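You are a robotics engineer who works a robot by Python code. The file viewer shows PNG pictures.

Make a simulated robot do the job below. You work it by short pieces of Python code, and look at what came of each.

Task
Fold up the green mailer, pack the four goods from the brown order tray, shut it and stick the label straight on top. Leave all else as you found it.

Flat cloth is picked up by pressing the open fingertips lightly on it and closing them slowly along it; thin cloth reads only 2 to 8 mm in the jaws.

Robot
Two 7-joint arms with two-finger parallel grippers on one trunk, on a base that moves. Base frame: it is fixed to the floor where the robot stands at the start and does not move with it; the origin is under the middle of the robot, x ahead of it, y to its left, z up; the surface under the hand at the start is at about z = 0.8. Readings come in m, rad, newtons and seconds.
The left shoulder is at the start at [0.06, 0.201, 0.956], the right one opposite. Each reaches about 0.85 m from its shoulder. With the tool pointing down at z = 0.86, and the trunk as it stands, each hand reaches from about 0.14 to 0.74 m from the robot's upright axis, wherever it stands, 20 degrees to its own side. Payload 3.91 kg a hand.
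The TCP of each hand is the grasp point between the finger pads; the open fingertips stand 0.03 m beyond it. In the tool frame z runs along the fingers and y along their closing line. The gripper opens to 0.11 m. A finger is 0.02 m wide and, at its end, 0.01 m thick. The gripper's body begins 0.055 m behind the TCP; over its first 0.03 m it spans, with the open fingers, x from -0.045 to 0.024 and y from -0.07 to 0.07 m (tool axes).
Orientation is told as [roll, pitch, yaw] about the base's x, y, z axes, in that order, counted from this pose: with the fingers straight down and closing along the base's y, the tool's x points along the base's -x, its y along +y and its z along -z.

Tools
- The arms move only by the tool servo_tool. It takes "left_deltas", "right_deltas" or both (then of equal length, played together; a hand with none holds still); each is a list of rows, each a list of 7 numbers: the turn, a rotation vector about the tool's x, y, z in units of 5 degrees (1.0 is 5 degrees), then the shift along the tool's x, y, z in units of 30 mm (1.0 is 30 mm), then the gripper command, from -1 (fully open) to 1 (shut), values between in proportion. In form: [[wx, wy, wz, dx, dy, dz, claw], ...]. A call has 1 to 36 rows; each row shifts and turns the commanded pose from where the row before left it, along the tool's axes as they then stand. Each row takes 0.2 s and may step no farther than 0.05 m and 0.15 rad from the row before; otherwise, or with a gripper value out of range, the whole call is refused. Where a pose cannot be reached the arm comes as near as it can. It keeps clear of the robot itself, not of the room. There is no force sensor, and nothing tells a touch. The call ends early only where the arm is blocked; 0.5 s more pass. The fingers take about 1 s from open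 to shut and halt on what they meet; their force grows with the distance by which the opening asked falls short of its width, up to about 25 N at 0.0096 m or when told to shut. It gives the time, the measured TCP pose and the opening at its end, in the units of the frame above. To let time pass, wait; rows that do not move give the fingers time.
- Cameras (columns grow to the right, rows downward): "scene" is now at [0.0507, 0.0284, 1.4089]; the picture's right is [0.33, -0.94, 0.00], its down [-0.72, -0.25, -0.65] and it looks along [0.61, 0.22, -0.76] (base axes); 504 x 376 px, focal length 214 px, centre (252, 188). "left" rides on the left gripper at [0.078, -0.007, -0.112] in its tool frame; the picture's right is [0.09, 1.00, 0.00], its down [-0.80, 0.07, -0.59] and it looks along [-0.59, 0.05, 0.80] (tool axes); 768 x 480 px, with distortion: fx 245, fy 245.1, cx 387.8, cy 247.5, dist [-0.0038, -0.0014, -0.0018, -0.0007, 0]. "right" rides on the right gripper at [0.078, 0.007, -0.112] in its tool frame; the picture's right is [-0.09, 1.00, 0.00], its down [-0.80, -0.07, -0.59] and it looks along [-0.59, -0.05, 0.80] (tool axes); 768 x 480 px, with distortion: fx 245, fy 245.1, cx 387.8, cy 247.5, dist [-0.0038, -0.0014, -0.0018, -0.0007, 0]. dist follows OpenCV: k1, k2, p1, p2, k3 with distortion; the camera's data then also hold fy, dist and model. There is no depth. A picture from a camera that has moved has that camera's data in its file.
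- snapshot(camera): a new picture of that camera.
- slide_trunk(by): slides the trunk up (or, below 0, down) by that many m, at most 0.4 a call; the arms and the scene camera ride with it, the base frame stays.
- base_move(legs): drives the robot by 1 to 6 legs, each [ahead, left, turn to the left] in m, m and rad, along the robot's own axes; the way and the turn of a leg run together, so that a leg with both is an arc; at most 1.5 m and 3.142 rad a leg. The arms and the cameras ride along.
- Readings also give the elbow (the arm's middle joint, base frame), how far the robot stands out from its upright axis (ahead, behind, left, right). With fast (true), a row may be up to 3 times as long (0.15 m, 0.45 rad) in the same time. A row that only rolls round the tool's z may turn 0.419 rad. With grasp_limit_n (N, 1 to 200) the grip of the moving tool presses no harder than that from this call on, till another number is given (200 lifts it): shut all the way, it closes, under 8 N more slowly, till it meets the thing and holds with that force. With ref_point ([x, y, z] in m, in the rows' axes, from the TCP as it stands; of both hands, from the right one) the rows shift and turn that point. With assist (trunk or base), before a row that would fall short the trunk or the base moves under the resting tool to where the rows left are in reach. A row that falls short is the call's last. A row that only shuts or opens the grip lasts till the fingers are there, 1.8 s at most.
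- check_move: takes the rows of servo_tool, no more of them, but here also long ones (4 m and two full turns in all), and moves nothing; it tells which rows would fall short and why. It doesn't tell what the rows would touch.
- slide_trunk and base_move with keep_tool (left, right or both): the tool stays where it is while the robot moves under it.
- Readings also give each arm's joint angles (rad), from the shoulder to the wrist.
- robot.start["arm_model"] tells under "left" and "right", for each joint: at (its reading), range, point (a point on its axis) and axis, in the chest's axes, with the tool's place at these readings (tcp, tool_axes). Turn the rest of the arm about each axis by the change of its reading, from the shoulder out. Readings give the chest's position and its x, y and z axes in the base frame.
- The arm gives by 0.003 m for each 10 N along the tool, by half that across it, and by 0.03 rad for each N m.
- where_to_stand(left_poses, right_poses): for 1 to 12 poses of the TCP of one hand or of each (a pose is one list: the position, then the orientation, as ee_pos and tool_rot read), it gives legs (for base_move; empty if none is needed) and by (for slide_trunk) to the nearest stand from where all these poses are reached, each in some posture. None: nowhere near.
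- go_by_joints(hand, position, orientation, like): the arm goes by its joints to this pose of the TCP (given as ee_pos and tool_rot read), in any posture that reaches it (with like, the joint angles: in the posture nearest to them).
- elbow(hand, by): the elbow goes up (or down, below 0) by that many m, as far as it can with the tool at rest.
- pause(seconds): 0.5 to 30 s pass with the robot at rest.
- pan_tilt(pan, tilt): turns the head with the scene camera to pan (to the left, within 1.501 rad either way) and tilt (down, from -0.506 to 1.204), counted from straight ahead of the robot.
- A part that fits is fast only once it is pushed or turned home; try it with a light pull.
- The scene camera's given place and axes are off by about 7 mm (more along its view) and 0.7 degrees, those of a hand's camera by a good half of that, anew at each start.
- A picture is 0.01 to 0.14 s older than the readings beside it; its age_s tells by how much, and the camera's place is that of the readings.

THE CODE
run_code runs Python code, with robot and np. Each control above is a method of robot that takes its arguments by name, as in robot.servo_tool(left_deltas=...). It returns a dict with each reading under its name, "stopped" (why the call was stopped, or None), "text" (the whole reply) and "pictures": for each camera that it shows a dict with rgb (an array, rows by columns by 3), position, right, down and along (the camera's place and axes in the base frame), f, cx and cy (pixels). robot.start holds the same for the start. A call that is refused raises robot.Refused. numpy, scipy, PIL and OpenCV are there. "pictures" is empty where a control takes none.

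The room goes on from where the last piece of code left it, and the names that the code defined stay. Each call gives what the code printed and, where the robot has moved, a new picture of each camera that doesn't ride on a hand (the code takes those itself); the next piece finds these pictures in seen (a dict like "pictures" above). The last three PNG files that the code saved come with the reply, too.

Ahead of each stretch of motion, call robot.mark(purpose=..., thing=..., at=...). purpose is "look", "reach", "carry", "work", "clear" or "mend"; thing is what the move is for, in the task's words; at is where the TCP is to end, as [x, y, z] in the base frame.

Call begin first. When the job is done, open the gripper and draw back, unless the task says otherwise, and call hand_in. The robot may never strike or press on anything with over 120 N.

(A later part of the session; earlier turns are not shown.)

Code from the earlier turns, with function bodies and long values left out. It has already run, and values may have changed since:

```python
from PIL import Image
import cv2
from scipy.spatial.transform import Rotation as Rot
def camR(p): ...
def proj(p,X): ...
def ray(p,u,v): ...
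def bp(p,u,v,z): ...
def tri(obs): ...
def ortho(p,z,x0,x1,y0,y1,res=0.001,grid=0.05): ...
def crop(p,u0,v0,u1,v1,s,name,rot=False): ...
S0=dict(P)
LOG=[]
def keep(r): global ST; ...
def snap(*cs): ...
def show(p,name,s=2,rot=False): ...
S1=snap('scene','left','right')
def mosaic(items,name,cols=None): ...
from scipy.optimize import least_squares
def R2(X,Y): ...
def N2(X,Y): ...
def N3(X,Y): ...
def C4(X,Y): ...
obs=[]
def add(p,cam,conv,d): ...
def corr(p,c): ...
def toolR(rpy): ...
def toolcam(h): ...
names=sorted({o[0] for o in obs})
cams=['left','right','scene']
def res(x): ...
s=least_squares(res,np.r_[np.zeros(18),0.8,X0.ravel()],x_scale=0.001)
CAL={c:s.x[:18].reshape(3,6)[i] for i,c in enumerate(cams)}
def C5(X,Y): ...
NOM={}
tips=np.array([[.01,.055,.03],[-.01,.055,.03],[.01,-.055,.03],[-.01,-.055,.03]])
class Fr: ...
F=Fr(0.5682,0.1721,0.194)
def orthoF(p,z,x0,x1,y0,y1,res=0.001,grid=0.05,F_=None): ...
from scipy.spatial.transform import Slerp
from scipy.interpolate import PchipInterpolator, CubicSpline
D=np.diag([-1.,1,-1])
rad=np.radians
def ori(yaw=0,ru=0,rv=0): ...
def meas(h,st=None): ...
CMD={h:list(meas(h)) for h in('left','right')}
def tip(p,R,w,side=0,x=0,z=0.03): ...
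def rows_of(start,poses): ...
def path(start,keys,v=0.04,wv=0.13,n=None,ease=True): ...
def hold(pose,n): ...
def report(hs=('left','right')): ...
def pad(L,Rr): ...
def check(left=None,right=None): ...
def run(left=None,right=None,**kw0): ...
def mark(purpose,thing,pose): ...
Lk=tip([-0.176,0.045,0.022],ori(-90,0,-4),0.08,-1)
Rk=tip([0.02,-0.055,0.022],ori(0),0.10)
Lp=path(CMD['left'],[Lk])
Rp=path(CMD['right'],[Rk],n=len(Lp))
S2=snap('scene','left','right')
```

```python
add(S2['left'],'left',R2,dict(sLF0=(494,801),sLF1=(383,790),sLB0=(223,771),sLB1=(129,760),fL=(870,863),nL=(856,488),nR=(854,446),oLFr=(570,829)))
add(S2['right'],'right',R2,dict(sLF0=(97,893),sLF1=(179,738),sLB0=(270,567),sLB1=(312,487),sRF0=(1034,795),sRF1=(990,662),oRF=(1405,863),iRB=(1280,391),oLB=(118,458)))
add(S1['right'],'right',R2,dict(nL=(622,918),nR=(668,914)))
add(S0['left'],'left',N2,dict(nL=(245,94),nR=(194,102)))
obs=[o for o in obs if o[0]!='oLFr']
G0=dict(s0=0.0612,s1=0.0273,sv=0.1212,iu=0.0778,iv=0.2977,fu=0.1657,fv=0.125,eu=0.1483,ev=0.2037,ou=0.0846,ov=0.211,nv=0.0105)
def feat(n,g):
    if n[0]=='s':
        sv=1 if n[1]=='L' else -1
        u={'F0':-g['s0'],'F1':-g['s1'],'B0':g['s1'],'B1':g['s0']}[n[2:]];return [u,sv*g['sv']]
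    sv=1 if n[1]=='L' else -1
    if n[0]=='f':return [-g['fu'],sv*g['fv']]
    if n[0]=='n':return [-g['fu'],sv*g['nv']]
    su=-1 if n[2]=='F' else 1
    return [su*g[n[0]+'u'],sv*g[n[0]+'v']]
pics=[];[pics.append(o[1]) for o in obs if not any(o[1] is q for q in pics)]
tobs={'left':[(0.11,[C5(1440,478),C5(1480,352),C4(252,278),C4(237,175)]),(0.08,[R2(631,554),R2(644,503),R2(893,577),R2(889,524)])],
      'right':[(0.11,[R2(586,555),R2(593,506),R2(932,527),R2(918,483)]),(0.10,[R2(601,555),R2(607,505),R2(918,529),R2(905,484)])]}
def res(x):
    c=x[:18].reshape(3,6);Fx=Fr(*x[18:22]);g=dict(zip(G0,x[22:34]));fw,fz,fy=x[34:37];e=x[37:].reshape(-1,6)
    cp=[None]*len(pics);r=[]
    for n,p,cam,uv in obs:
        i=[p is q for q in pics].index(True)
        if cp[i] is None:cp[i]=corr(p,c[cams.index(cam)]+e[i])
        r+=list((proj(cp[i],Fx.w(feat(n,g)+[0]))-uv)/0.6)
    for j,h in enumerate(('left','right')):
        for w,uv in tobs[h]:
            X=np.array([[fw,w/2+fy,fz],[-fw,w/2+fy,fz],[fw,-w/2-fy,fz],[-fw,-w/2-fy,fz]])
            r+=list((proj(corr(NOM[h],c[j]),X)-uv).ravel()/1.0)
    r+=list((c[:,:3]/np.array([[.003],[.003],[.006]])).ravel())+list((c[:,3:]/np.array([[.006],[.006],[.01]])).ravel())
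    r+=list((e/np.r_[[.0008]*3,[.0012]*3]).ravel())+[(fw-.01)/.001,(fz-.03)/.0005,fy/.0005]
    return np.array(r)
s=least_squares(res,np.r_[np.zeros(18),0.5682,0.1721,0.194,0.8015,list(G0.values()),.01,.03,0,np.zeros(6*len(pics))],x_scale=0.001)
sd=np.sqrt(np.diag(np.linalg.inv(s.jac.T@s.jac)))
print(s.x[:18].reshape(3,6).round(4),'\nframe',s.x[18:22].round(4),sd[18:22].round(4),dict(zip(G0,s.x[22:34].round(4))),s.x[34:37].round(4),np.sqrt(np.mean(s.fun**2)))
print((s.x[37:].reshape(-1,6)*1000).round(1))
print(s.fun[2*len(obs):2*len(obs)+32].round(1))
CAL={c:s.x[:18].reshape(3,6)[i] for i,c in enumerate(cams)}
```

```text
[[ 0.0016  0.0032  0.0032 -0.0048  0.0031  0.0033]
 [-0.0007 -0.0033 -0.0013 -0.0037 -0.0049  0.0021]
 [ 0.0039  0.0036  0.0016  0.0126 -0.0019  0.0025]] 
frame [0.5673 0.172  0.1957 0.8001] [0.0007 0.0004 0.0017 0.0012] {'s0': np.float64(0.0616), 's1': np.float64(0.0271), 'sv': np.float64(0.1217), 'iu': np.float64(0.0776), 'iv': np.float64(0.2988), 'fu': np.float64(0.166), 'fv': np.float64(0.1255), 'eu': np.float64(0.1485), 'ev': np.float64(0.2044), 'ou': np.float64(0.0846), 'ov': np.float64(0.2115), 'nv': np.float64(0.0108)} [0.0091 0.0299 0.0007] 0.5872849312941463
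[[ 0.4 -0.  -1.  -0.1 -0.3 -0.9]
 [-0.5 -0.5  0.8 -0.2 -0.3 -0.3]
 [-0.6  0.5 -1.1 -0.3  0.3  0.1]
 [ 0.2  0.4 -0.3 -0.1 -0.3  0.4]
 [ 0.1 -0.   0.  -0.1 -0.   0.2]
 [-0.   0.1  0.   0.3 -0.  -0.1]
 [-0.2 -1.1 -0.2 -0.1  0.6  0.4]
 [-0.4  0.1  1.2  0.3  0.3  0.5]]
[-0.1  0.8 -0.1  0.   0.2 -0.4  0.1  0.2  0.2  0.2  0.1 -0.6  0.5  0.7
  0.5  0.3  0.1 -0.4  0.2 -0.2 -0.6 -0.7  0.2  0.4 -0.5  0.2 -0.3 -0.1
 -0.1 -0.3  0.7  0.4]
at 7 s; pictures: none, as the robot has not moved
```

```python
def setframe(Fn):
    global F
    for h in CMD:
        p,R,w=CMD[h];CMD[h]=[Fn.l(F.w(p)),Fn.R.T@F.R@R,w]
    F=Fn
CMD['left'][0]=CMD['left'][0]+[.0009,-.0004,.0002];CMD['right'][0]=CMD['right'][0]+[-.0002,.0014,.001]
setframe(Fr(0.5673,0.172,0.1957,0.7975))
def cs(*cs_):
    o=snap(*cs_)
    out={c:corr(o[c],CAL[c]) for c in o}
    for h in o:
        if h in CMD:
            p,R,w=CMD[h];print(h,'cam tcp err',((F.l(o[h]['position'])-R@NOM[h]['position']-p)*1000).round(1))
    return out
# hinged model
def panels(a={},B=(0,0,0)):
    g=lambda k:rad(a.get(k,0));T0=np.eye(4);T0[:3,:3]=Rot.from_euler('z',rad(B[2])).as_matrix();T0[:2,3]=B[:2]
    zc=0.0013
    def H(p,ax,t):
        T=np.eye(4);R=Rot.from_rotvec(np.array(ax,float)*t).as_matrix();p=np.array([p[0],p[1],zc]);T[:3,:3]=R;T[:3,3]=p-R@p;return T
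    o={}
    def put(n,T,pts): o[n]=(T,np.array([[x,y,zc] for x,y in pts]))
    put('base',T0,[(-.0835,-.128),(-.0835,.128),(.0835,.128),(.0835,-.128)])
    Tf=T0@H((-.0835,0),(0,1,0),g('f'));put('f',Tf,[(-.0835,-.1245),(-.166,-.1245),(-.166,.1245),(-.0835,.1245)])
    Tb=T0@H((.0835,0),(0,-1,0),g('b'));put('b',Tb,[(.0835,-.1245),(.1675,-.1245),(.1675,.1245),(.0835,.1245)])
    Tl=Tb@H((.1675,0),(0,-1,0),g('lid'));put('lid',Tl,[(.1675,-.117),(.333,-.117),(.333,.117),(.1675,.117)])
    Tt=Tl@H((.333,0),(0,-1,0),g('flap'));put('flap',Tt,[(.333,-.113),(.395,-.109),(.406,-.098),(.406,.098),(.395,.109),(.333,.113)])
    for n,s in(('L',1),('R',-1)):
        ear=[(.087,.1245),(.087,.199),(.093,.2044),(.1485,.2044),(.160,.18),(.164,.1245)]
        put('ef'+n,Tf@H((0,s*.1245),(s,0,0),g('ef'+n)),[(-x,s*y) for x,y in ear])
        put('eb'+n,Tb@H((0,s*.1245),(s,0,0),g('eb'+n)),[(x,s*y) for x,y in ear])
        Ts=T0@H((0,s*.128),(s,0,0),g('s'+n));put('s'+n,Ts,[(-.0846,s*.128),(-.0846,s*.2115),(.0846,s*.2115),(.0846,s*.128)])
        Ti=Ts@H((0,s*.2115),(s,0,0),g('i'+n)/2)@H((0,s*.2185),(s,0,0),g('i'+n)/2);put('i'+n,Ti,[(-.0805,s*.2185),(-.0776,s*.2988),(.0776,s*.2988),(.0805,s*.2185)])
        put('w'+n,Tl@H((0,s*.117),(s,0,0),g('w'+n)),[(.169,s*.117),(.175,s*.135),(.186,s*.152),(.208,s*.171),(.241,s*.19),(.299,s*.19),(.322,s*.117)])
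    return {n:(p@T[:3,:3].T+T[:3,3]) for n,(T,p) in o.items()}
def over(p,name,a=None,B=(0,0,0),s=2,rot=None,box=None,pts=None,only=None):
    if rot is None: rot='dist' in p
    Hh,Ww=p['rgb'].shape[:2];u0,v0,u1,v1=box or (0,0,Ww,Hh)
    im=cv2.resize(p['rgb'][v0:v1,u0:u1],None,fx=s,fy=s,interpolation=cv2.INTER_CUBIC)
    tf=lambda X:(proj(p,F.w(X))-[u0,v0]+.5)*s-.5
    if a is not None:
        for n,Q in panels(a,B).items():
            if only and n not in only: continue
            for i in range(len(Q)):
                uv=tf(Q[i]+np.linspace(0,1,12)[:,None]*(Q[(i+1)%len(Q)]-Q[i]))
                uv=uv[np.isfinite(uv).all(1)&(np.abs(uv)<4000).all(1)]
                if len(uv)>1:cv2.polylines(im,[np.round(uv*8).astype(np.int32)],False,(255,0,60),1,cv2.LINE_AA,3)
    for X in (pts if pts is not None else []):
        uv=tf(np.array(X))
        if np.isfinite(uv).all():cv2.drawMarker(im,tuple(int(round(k)) for k in uv),(255,255,0),cv2.MARKER_CROSS,12,1)
    im=Image.fromarray(im);(im.rotate(180) if rot else im).save(name)
Lk=tip([-0.172,0.045,-0.0012],ori(-90,0,-4),0.08,-1)
Rk=tip([0.02,-0.055,-0.0025],ori(0),0.10)
mark('reach','green mailer',Lk)
run(path(CMD['left'],[Lk],v=0.012),path(CMD['right'],[Rk],v=0.012))
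S=cs('left','right');over(S['left'],'left.png',{})
```

```text
t 8.8
left tcp [-0.1346  0.0458  0.0354] err mm [-0.4  0.8  3.9] rot err [-0.06  0.45 -0.17] w 0.0797/0.0800 q [-0.304, 0.55, 0.284, 2.063, -0.682, 0.815, -0.48]
right tcp [ 0.0191 -0.0547  0.0366] err mm [-0.9  0.3  9.1] rot err [-0.   -0.17 -0.27] w 0.0996/0.1000 q [-0.358, 0.826, 0.002, 1.457, -0.389, 1.019, 0.592]
left cam tcp err [1.9 1.9 2.5]
right cam tcp err [-2.   0.9  5.7]
at 9 s; pictures: scene, left.png
```

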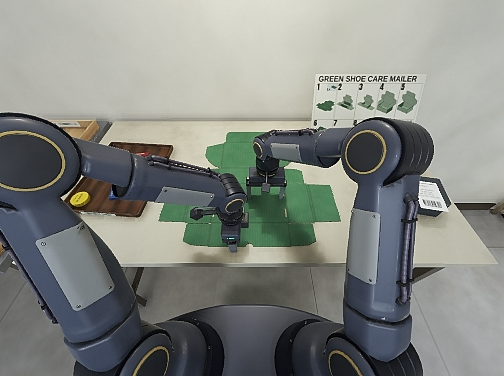

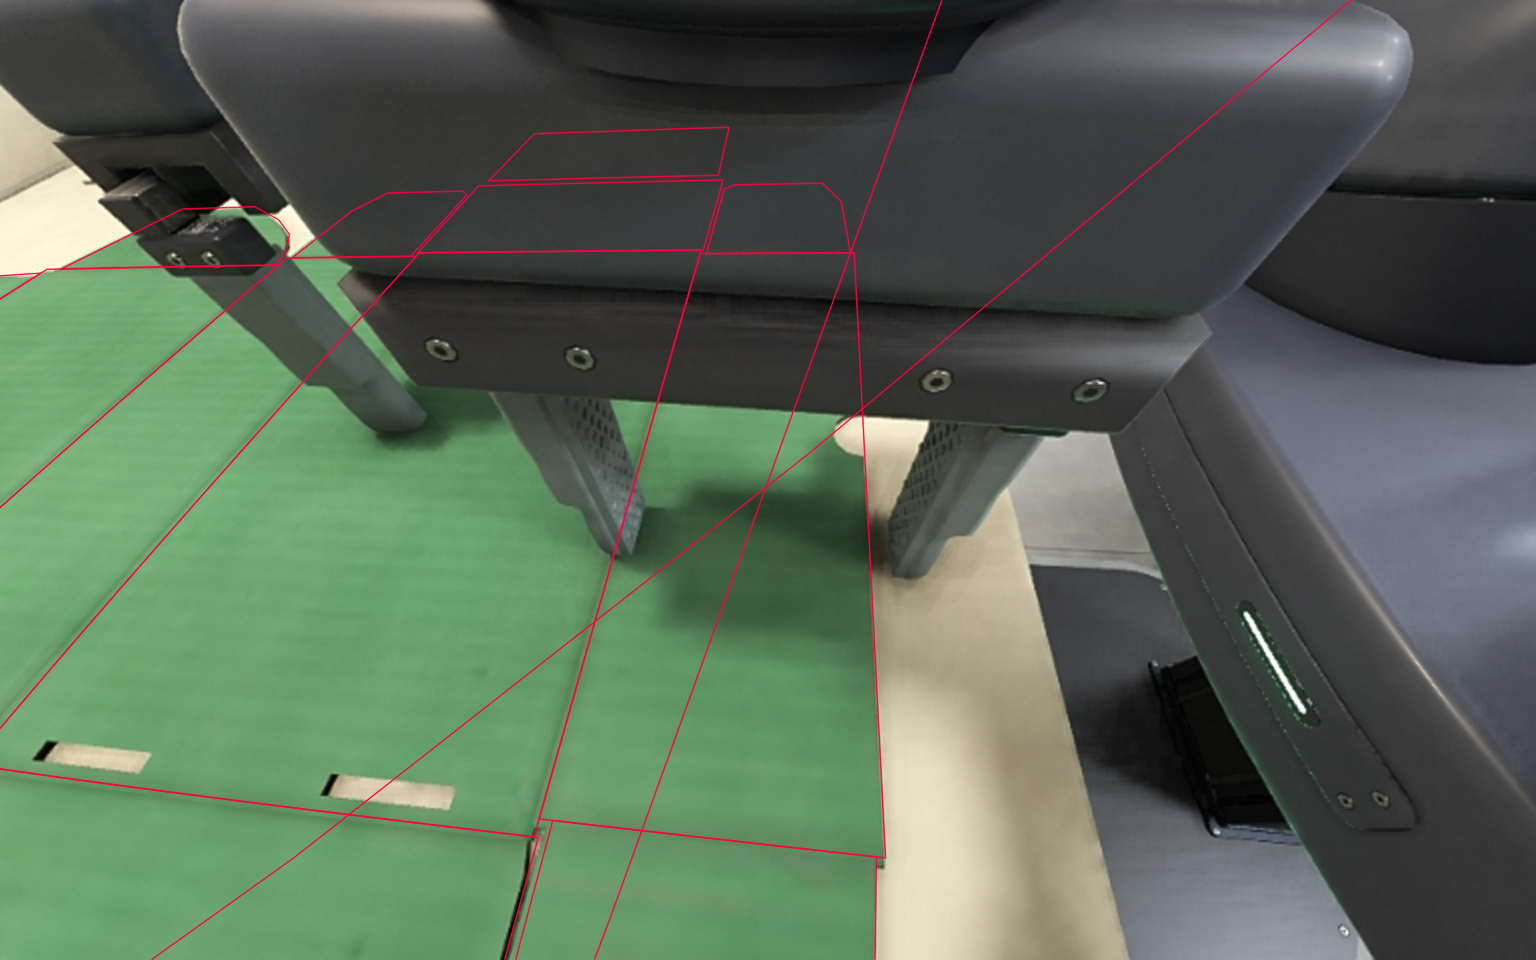

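```python
setframe(Fr(0.5673,0.172,0.1957,0.7997))
def over(p,name,a=None,B=(0,0,0),s=2,rot=None,box=None,pts=None,only=None):
    if rot is None: rot='dist' in p
    Hh,Ww=p['rgb'].shape[:2];u0,v0,u1,v1=box or (0,0,Ww,Hh)
    im=cv2.resize(p['rgb'][v0:v1,u0:u1],None,fx=s,fy=s,interpolation=cv2.INTER_CUBIC)
    def tf(X):
        W=F.w(X);Y=(W-p['position'])@camR(p).T
        uv=(proj(p,W)-[u0,v0]+.5)*s-.5
        uv[(np.hypot(Y[...,0],Y[...,1])>2.2*Y[...,2])]=np.nan
        return uv
    if a is not None:
        for n,Q in panels(a,B).items():
            if only and n not in only: continue
            for i in range(len(Q)):
                uv=tf(Q[i]+np.linspace(0,1,16)[:,None]*(Q[(i+1)%len(Q)]-Q[i]))
                uv=uv[np.isfinite(uv).all(1)]
                if len(uv)>1:cv2.polylines(im,[np.round(uv*8).astype(np.int32)],False,(255,0,60),1,cv2.LINE_AA,3)
    for X in (pts if pts is not None else []):
        uv=tf(np.array([X]))[0]
        if np.isfinite(uv).all():cv2.drawMarker(im,tuple(int(round(k)) for k in uv),(255,255,0),cv2.MARKER_CROSS,12,1)
    im=Image.fromarray(im);(im.rotate(180) if rot else im).save(name)
RA=ori(-90,0,-4)
def fa(th,r=0.0795,R=RA,v=0.045,w=0.08,dz=-0.0015): return tip([-0.0835-r*np.cos(rad(th)),v,0.0015+r*np.sin(rad(th))+dz],R,w,-1)
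Lp=[tip([-0.168,0.045,-0.0012],RA,0.08,-1),tip([-0.1645,0.045,-0.001],RA,0.08,-1),tip([-0.163,0.045,-0.0008],RA,0.08,-1)]+[fa(t) for t in(1,4,8,13,19,25,30)]
mark('work','front wall of the green mailer',Lp[-1])
run(Lp)
S=cs('left','right');over(S['left'],'left.png',{'f':30},only=['base','f','efL'])
```

```text
t 11.2
left tcp [-0.1165  0.0449  0.0732] err mm [-2.  -0.1  0.7] rot err [ 0.11 -0.13 -0.05] w 0.0798/0.0800 q [-0.284, 0.492, 0.323, 1.967, -0.611, 0.944, -0.576]
right tcp [ 0.0196 -0.0547  0.0344] err mm [-0.4  0.3  9.1] rot err [-0.   -0.29 -0.38] w 0.0996/0.1000 q [-0.36, 0.824, 0.002, 1.459, -0.391, 1.016, 0.595]
left cam tcp err [ 0.9  2.1 -1.5]
right cam tcp err [-0.4  1.7  7.2]
at 11 s; pictures: scene, left.png
```

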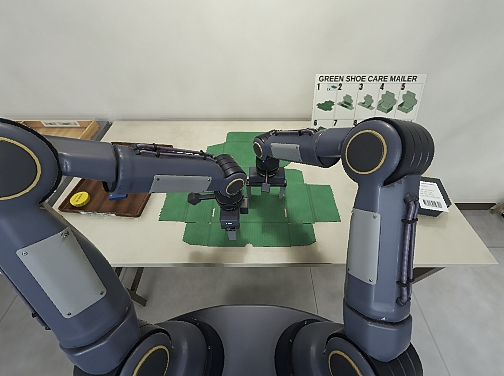

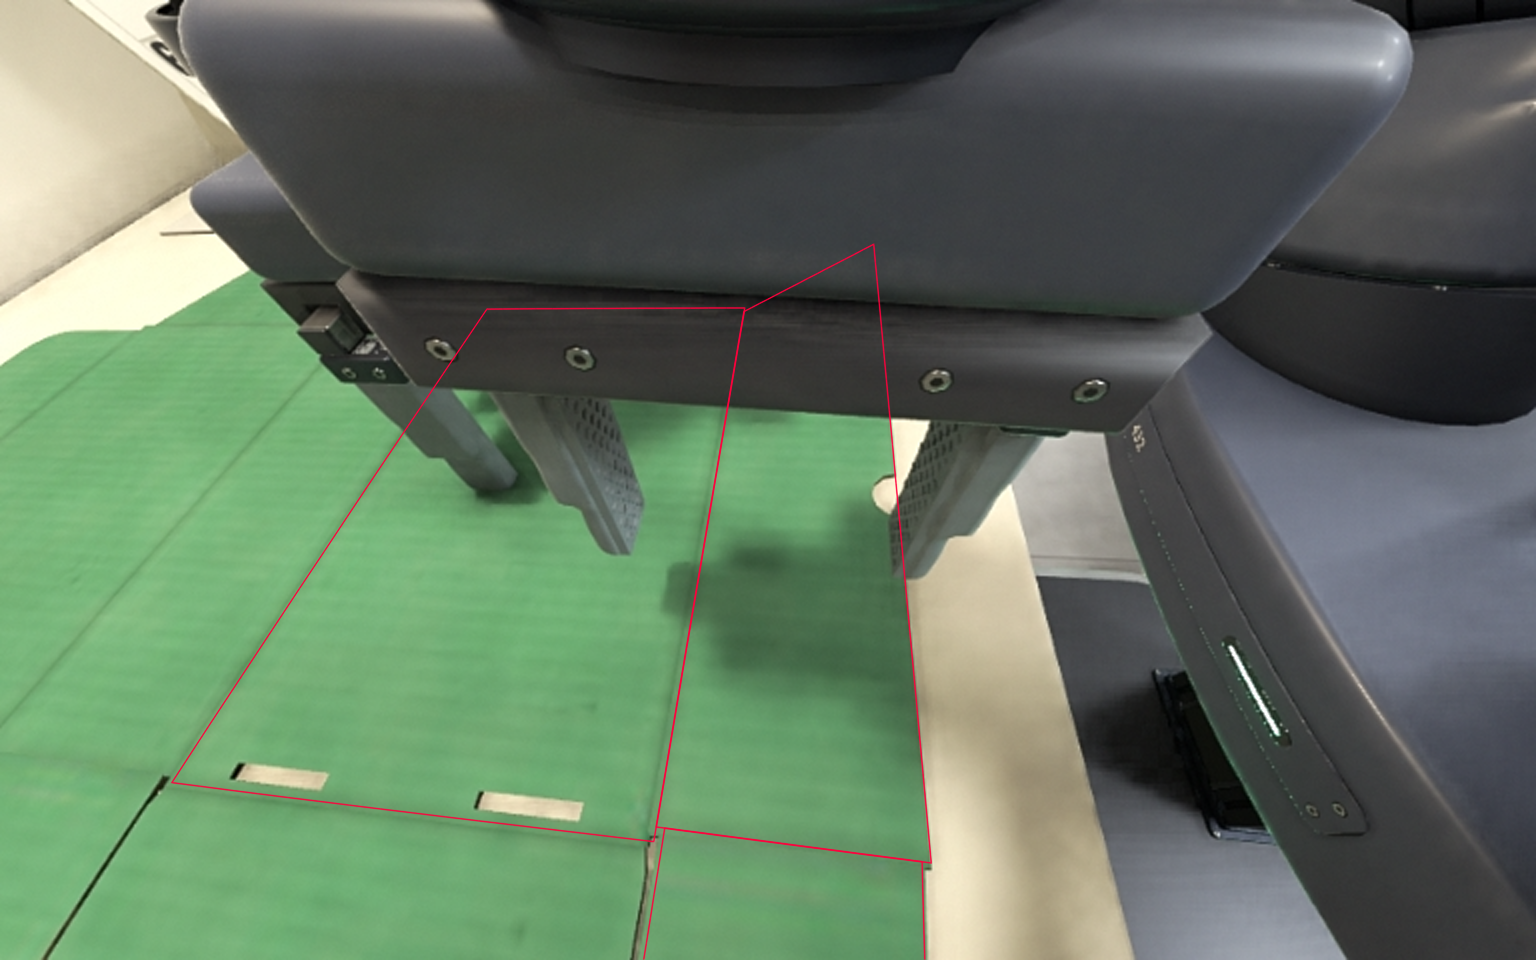

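```python
def fw(th,v=0.045,ru=0,w=0.08):
    R=ori(-90,ru,-4);t=rad(th);e=np.array([-np.cos(t),0,np.sin(t)]);n=np.array([-np.sin(t),0,-np.cos(t)]);c0=np.array([-0.0835,v,0.0015])
    if th<86:
        dl=np.interp(th,[30,45,60],[.003,.0025,0]);c=np.interp(th,[30,42,60,86],[.0003,.001,.011,.02])
        p=c0+(0.0825-dl)*e+0.0015*n+c*np.array([np.sin(rad(4)),0,-np.cos(rad(4))])
    else: p=c0+0.0625*e+0.0015*n
    return tip(p,R,w,-1)
ths=[36,43,51,60,70,81,92,102,110,115]
Lp=[fw(t,v=np.interp(t,[45,105],[.045,.06]),ru=np.interp(t,[45,105],[0,-15])) for t in ths]
check(Lp)
mark('work','front wall of the green mailer',Lp[-1])
run(Lp)
Sa=cs('left');over(Sa['left'],'a.png',{'f':115},only=['base','f','efL'],s=1.5)
Lp=[fw(t,v=v,ru=-15) for t,v in((106,.062),(94,.068),(82,.078),(74,.09))]
mark('clear','front wall of the green mailer',Lp[-1])
run(Lp)
S=cs('left','right','scene');over(S['left'],'left.png',{'f':90},only=['base','f','efL']);over(S['scene'],'scene.png',{'f':90},s=6,box=(140,120,360,270))
```

```text
10 rows every row is in reach
t 13.5
left tcp [-0.0212  0.0694  0.0905] err mm [-0.6  0.9  0.1] rot err [ 0.39  0.1  -0.02] w 0.0798/0.0800 q [0.002, 0.555, 0.391, 1.716, -0.403, 0.909, -0.99]
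right tcp [ 0.0196 -0.0547  0.0344] err mm [-0.4  0.3  9.1] rot err [-0.   -0.29 -0.38] w 0.0996/0.1000 q [-0.36, 0.824, 0.002, 1.461, -0.391, 1.016, 0.595]
left cam tcp err [ 0.2  0.9 -0.7]
t 14.9
left tcp [-0.0703  0.0978  0.0954] err mm [-1.6 -0.6 -0.8] rot err [-0.13  0.1  -0.14] w 0.0798/0.0800 q [0.086, 0.396, 0.417, 1.904, -0.347, 0.859, -1.045]
right tcp [ 0.0196 -0.0547  0.0344] err mm [-0.4  0.3  9.1] rot err [-0.   -0.29 -0.38] w 0.0996/0.1000 q [-0.36, 0.824, 0.002, 1.459, -0.391, 1.016, 0.595]
left cam tcp err [-0.8  1.2 -1.8]
right cam tcp err [-0.4  1.7  7.2]
at 15 s; pictures: scene, a.png, left.png, scene.png
```

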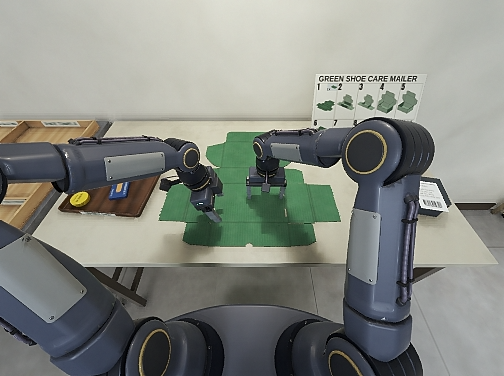

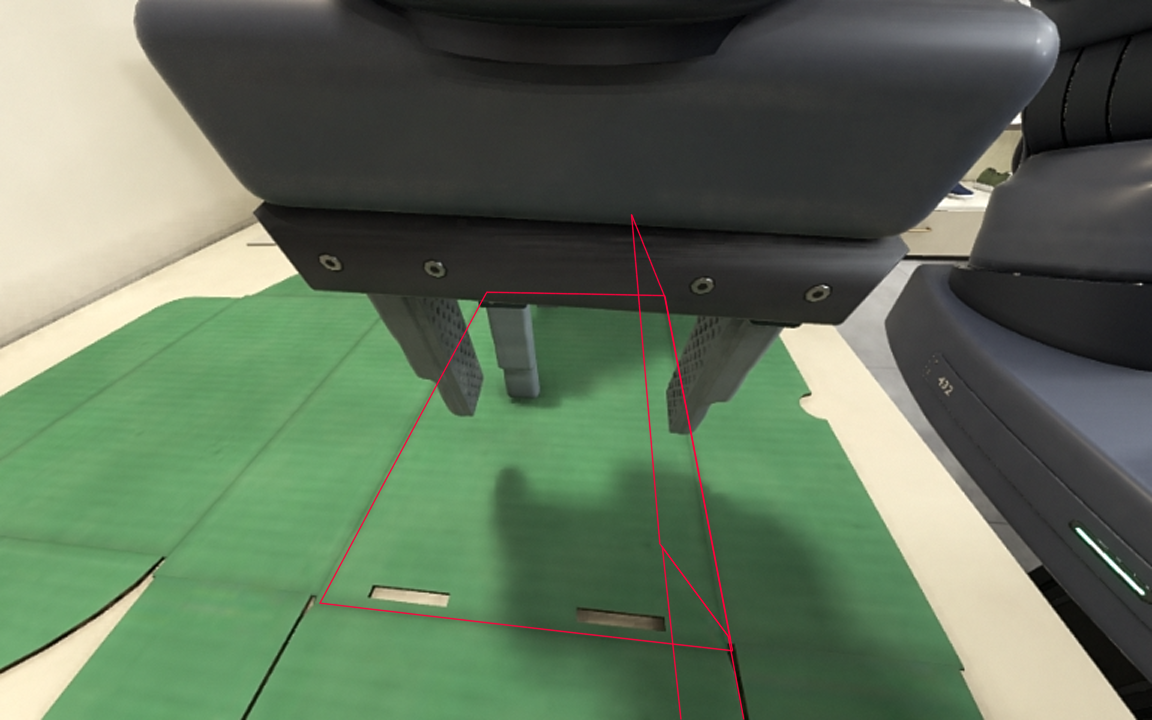

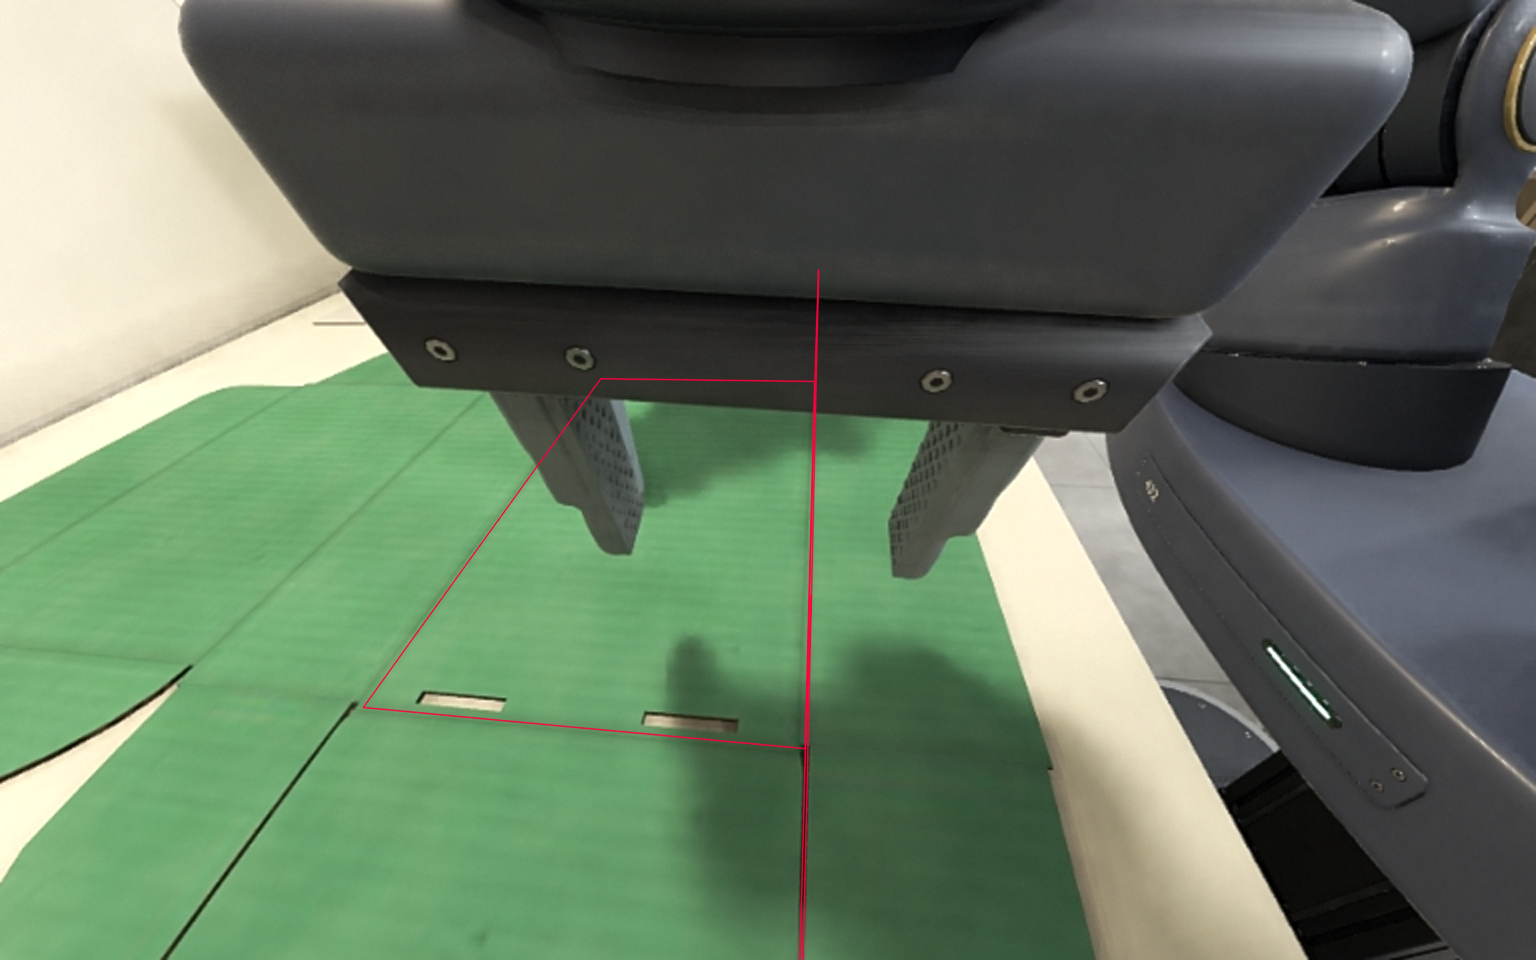

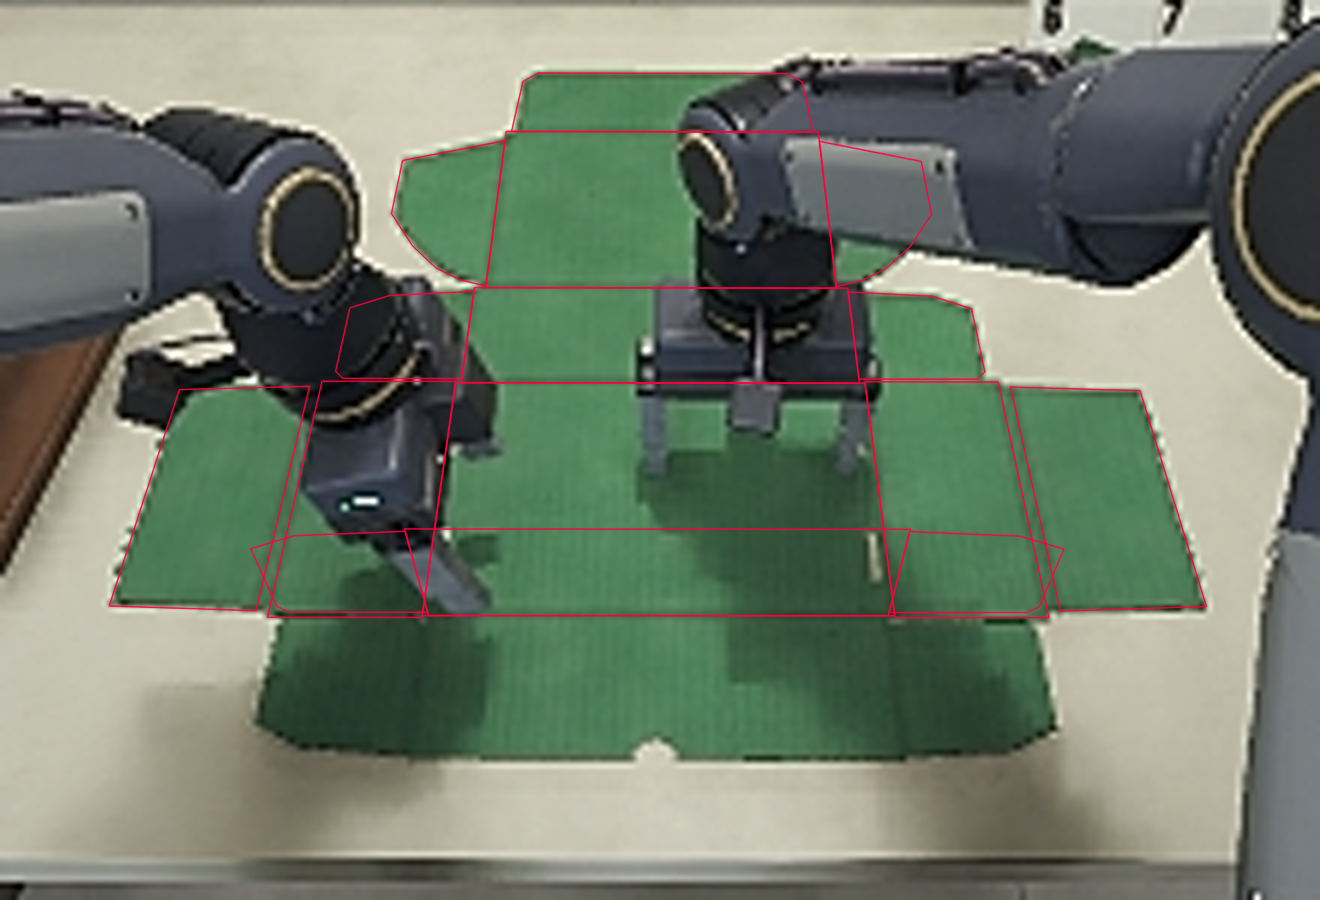

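```python
def frames(a={},B=(0,0,0)):
    g=lambda k:rad(a.get(k,0));T0=np.eye(4);T0[:3,:3]=Rot.from_euler('z',rad(B[2])).as_matrix();T0[:2,3]=B[:2]
    def H(p,ax,t):
        T=np.eye(4);R=Rot.from_rotvec(np.array(ax,float)*t).as_matrix();p=np.array([p[0],p[1],0.0013]);T[:3,:3]=R;T[:3,3]=p-R@p;return T
    o={'base':T0};o['f']=T0@H((-.0835,0),(0,1,0),g('f'));o['b']=T0@H((.0835,0),(0,-1,0),g('b'));o['lid']=o['b']@H((.1675,0),(0,-1,0),g('lid'));o['flap']=o['lid']@H((.333,0),(0,-1,0),g('flap'))
    for n,s in(('L',1),('R',-1)):
        o['ef'+n]=o['f']@H((0,s*.1245),(s,0,0),g('ef'+n));o['eb'+n]=o['b']@H((0,s*.1245),(s,0,0),g('eb'+n))
        o['s'+n]=T0@H((0,s*.128),(s,0,0),g('s'+n));o['i'+n]=o['s'+n]@H((0,s*.2115),(s,0,0),g('i'+n)/2)@H((0,s*.2185),(s,0,0),g('i'+n)/2)
        o['w'+n]=o['lid']@H((0,s*.117),(s,0,0),g('w'+n))
    return o
GG=dict(zip(G0,s.x[22:34]))
def FT(n):
    pan={'s':'base','f':'f','n':'f','i':'i'+n[1],'o':'s'+n[1],'e':'ef'+n[1]}[n[0]]
    return (pan,feat(n,GG)+[0.003])
def fit(ob,free,a0={},B0=(0,0,0),fitB=True):
    "ob: (picture, feature, uv)"
    def un(x): return {**a0,**dict(zip(free,x[3:]))},(np.array(B0)+x[:3]*[.001,.001,1] if fitB else B0)
    def r(x):
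        T=frames(*un(x));o=[]
        for p,f,uv in ob:
            pn,X=FT(f) if isinstance(f,str) else f
            o+=list(proj(p,F.w((T[pn]@np.r_[X,1])[:3]))-uv)
        return np.r_[o,x[:3]*0.02]
    q=least_squares(r,np.r_[0,0,0,[a0.get(k,0) for k in free]].astype(float))
    a,B=un(q.x);print({k:round(float(a[k]),1) for k in free},'B',np.round(B,4),'res',q.fun[:-3].round(1));return a,B
fit([(S['left'],k,R2(*v)) for k,v in dict(fL=(1049,769),sLF0=(739,726),sLF1=(642,719),sLB0=(506,705),sLB1=(417,698)).items()],['f'])
R15=lambda X,Y:((1152-X)/1.5-.5,(720-Y)/1.5-.5)
fit([(Sa['left'],k,R15(*v)) for k,v in dict(fL=(963,670),nL=(828,421),nR=(812,393),sLF0=(666,624),sLF1=(576,616),sLB0=(449,600),sLB1=(369,593)).items()],['f'])
over(S['right'],'right.png',{},only=['base','f','sR','iR','efR','sL'])
crop(S['left'],180,0,380,260,5,'a.png',True)
```

```text
{'f': -3.4} B [0.0022 0.0017 0.2831] res [-0.3 -0.3  0.1  0.4 -1.1  0.8  1.7 -0.2 -0.3 -0.1]
{'f': -1.3} B [ 0.002   0.0008 -0.0466] res [-0.9 -0.3  1.4  0.5  0.6 -0.6 -0.1 -0.5 -1.2  0.7  1.3 -0.3 -0.2  0.9]
at 15 s; pictures: right.png, a.png
```

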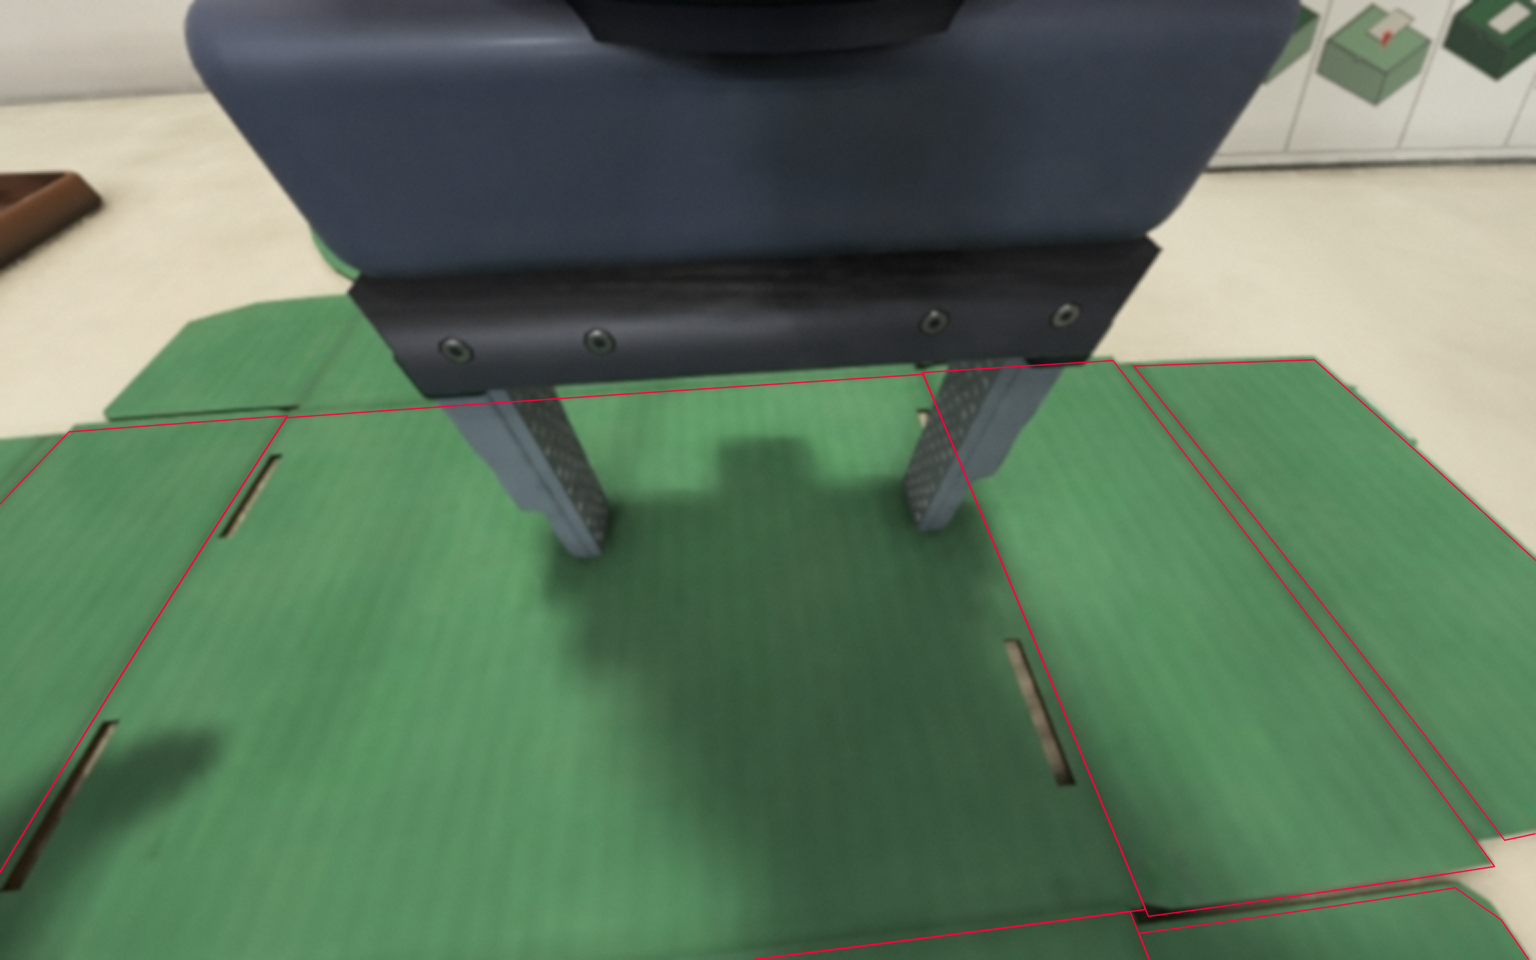

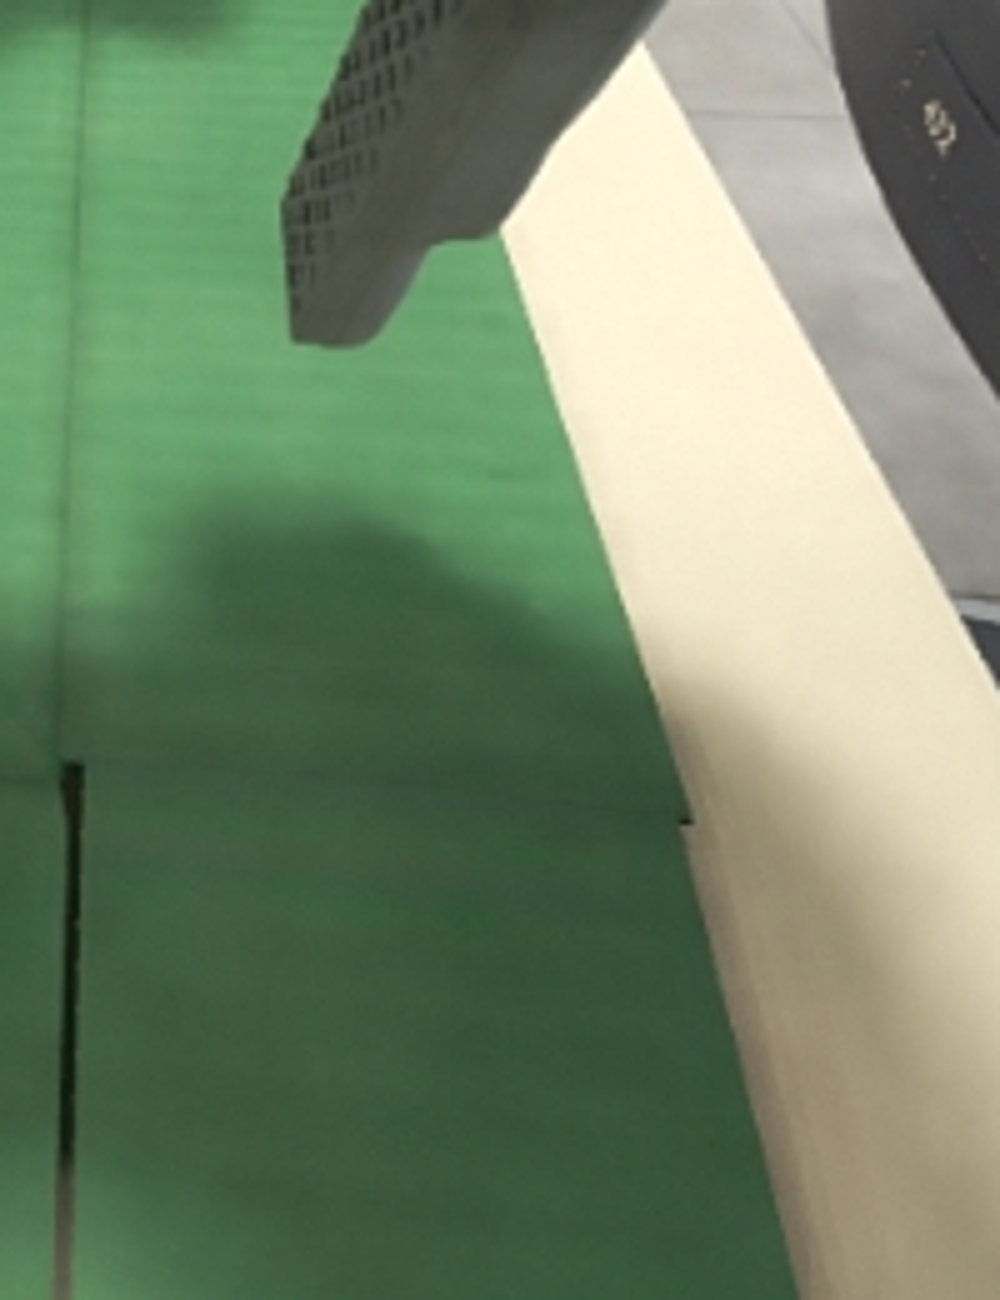

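```python
HIST=[]
_cs=cs
def cs(*c):
    o=_cs(*c);HIST.append((LOG[-1]['time'],o));return o
HIST.append((14.9,S))
Lp=path(CMD['left'],[tip([-0.160,0.055,0.03],ori(-90,-4,-4),0.10,-1),tip([-0.171,0.04,0.008],RA,0.10,-1),tip([-0.170,0.04,-0.001],RA,0.10,-1)],v=0.03)
Lp+=[tip([u,0.04,-0.001],RA,0.10,-1) for u in(-0.167,-0.163,-0.160,-0.157)]
mark('mend','front wall of the green mailer',Lp[-1])
run(Lp)
S=cs('left','right');over(S['left'],'left.png',{},only=['base','f','efL'])
crop(S['left'],270,160,370,260,10,'a.png',True)
sh=cv2.phaseCorrelate(*[cv2.cvtColor(x['right']['rgb'],cv2.COLOR_RGB2GRAY)[30:170,200:280].astype(float) for x in(HIST[-2][1],S)]);print(sh)
```

```text
t 17.2
left tcp [-0.1143  0.0414  0.0333] err mm [-5.1  1.4  0.9] rot err [ 0.29  0.91 -0.11] w 0.1018/0.1000 q [-0.291, 0.592, 0.281, 1.984, -0.672, 0.85, -0.524]
right tcp [ 0.0209 -0.0542  0.0336] err mm [0.9 0.8 8.3] rot err [-0.   -0.29 -0.38] w 0.0997/0.1000 q [-0.358, 0.826, 0.002, 1.456, -0.391, 1.016, 0.592]
left cam tcp err [-2.2  0.9  0.5]
right cam tcp err [-0.1  1.1  7.1]
((0.5459374467504716, 0.3951839517214637), 0.8917634853909507)
at 17 s; pictures: scene, left.png, a.png
```

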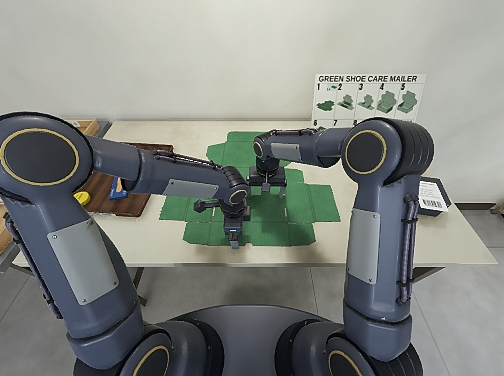

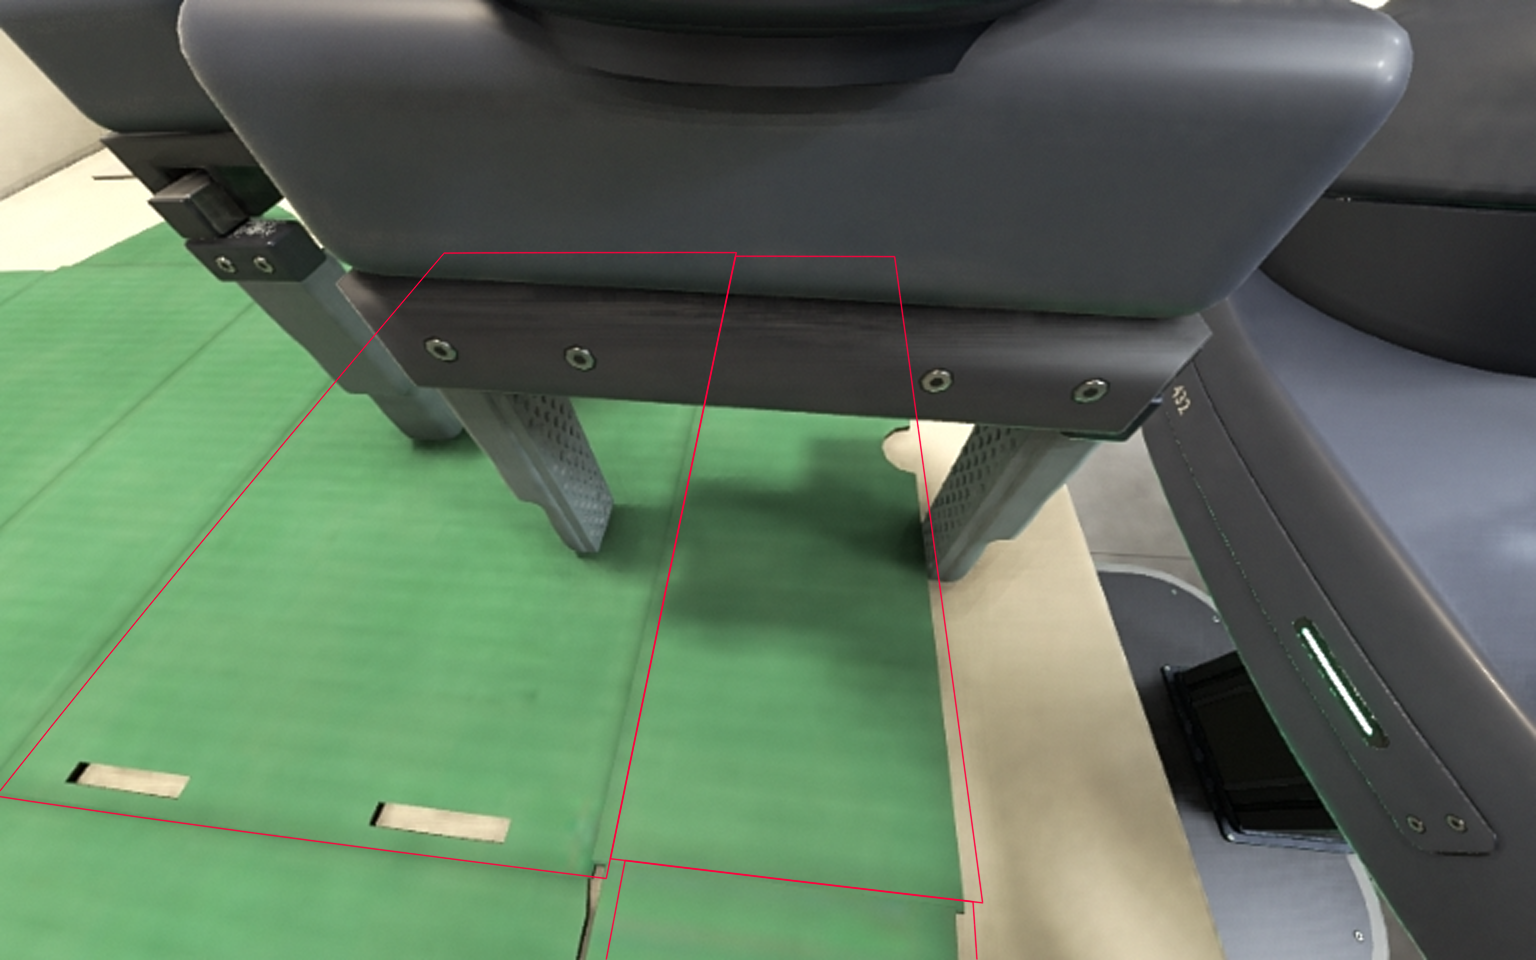

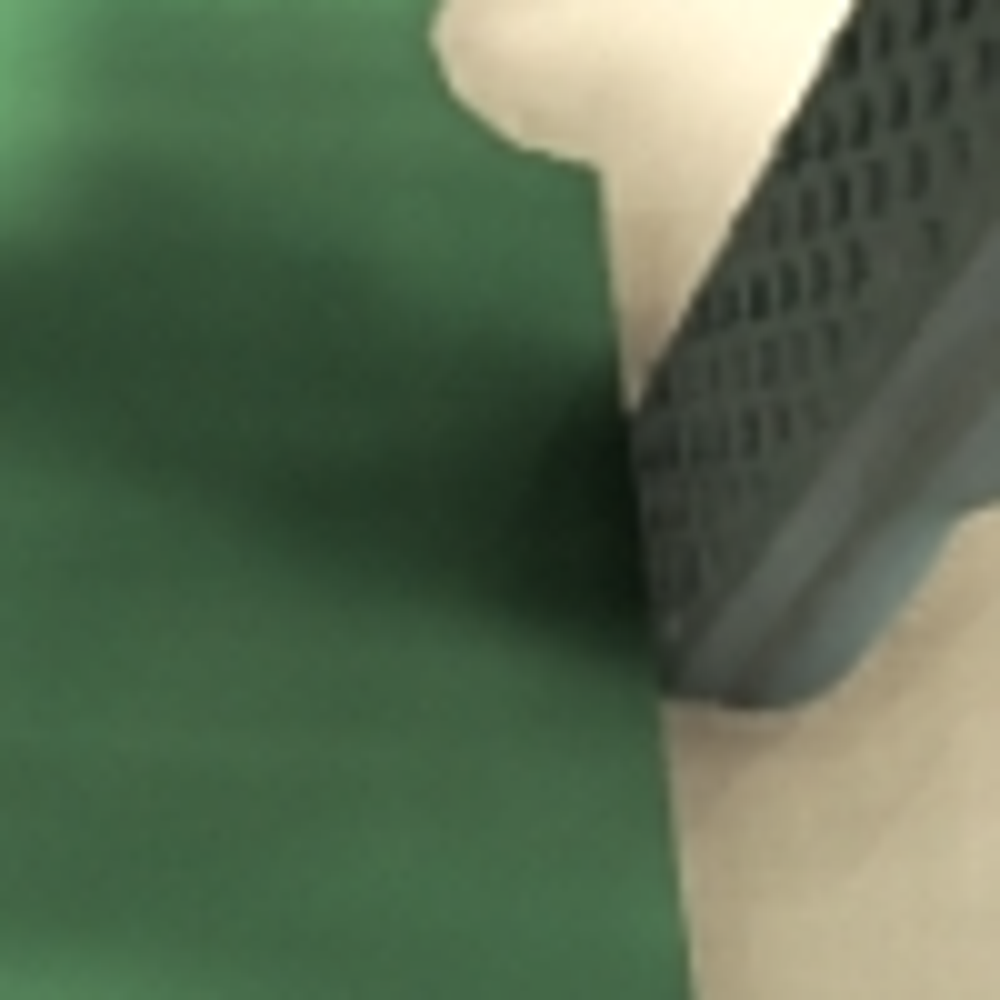

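```python
def fa(th,r=0.0765,R=RA,v=0.04,w=0.10,dz=-0.002,uc=-0.0805): return tip([uc-r*np.cos(rad(th)),v,0.0015+r*np.sin(rad(th))+dz],R,w,-1)
Lp=[fa(t) for t in(1,3,6,10,15,20)]
mark('work','front wall of the green mailer',Lp[-1])
run(Lp)
S=cs('left','scene');over(S['left'],'left.png',{'f':20},B=(.004,0,0),only=['base','f','efL']);over(S['scene'],'scene.png',None,s=6,box=(140,160,360,270))
```

```text
t 18.7
left tcp [-0.1057  0.0399  0.061 ] err mm [-1.1 -0.1  1.9] rot err [ 0.   -0.13  0.06] w 0.0999/0.1000 q [-0.29, 0.543, 0.305, 1.948, -0.637, 0.915, -0.559]
right tcp [ 0.0214 -0.0541  0.0335] err mm [1.4 0.9 8.2] rot err [-0.   -0.4  -0.27] w 0.0997/0.1000 q [-0.36, 0.824, 0.002, 1.457, -0.391, 1.016, 0.595]
left cam tcp err [-0.5  1.9 -1.5]
at 19 s; pictures: scene, left.png, scene.png
```

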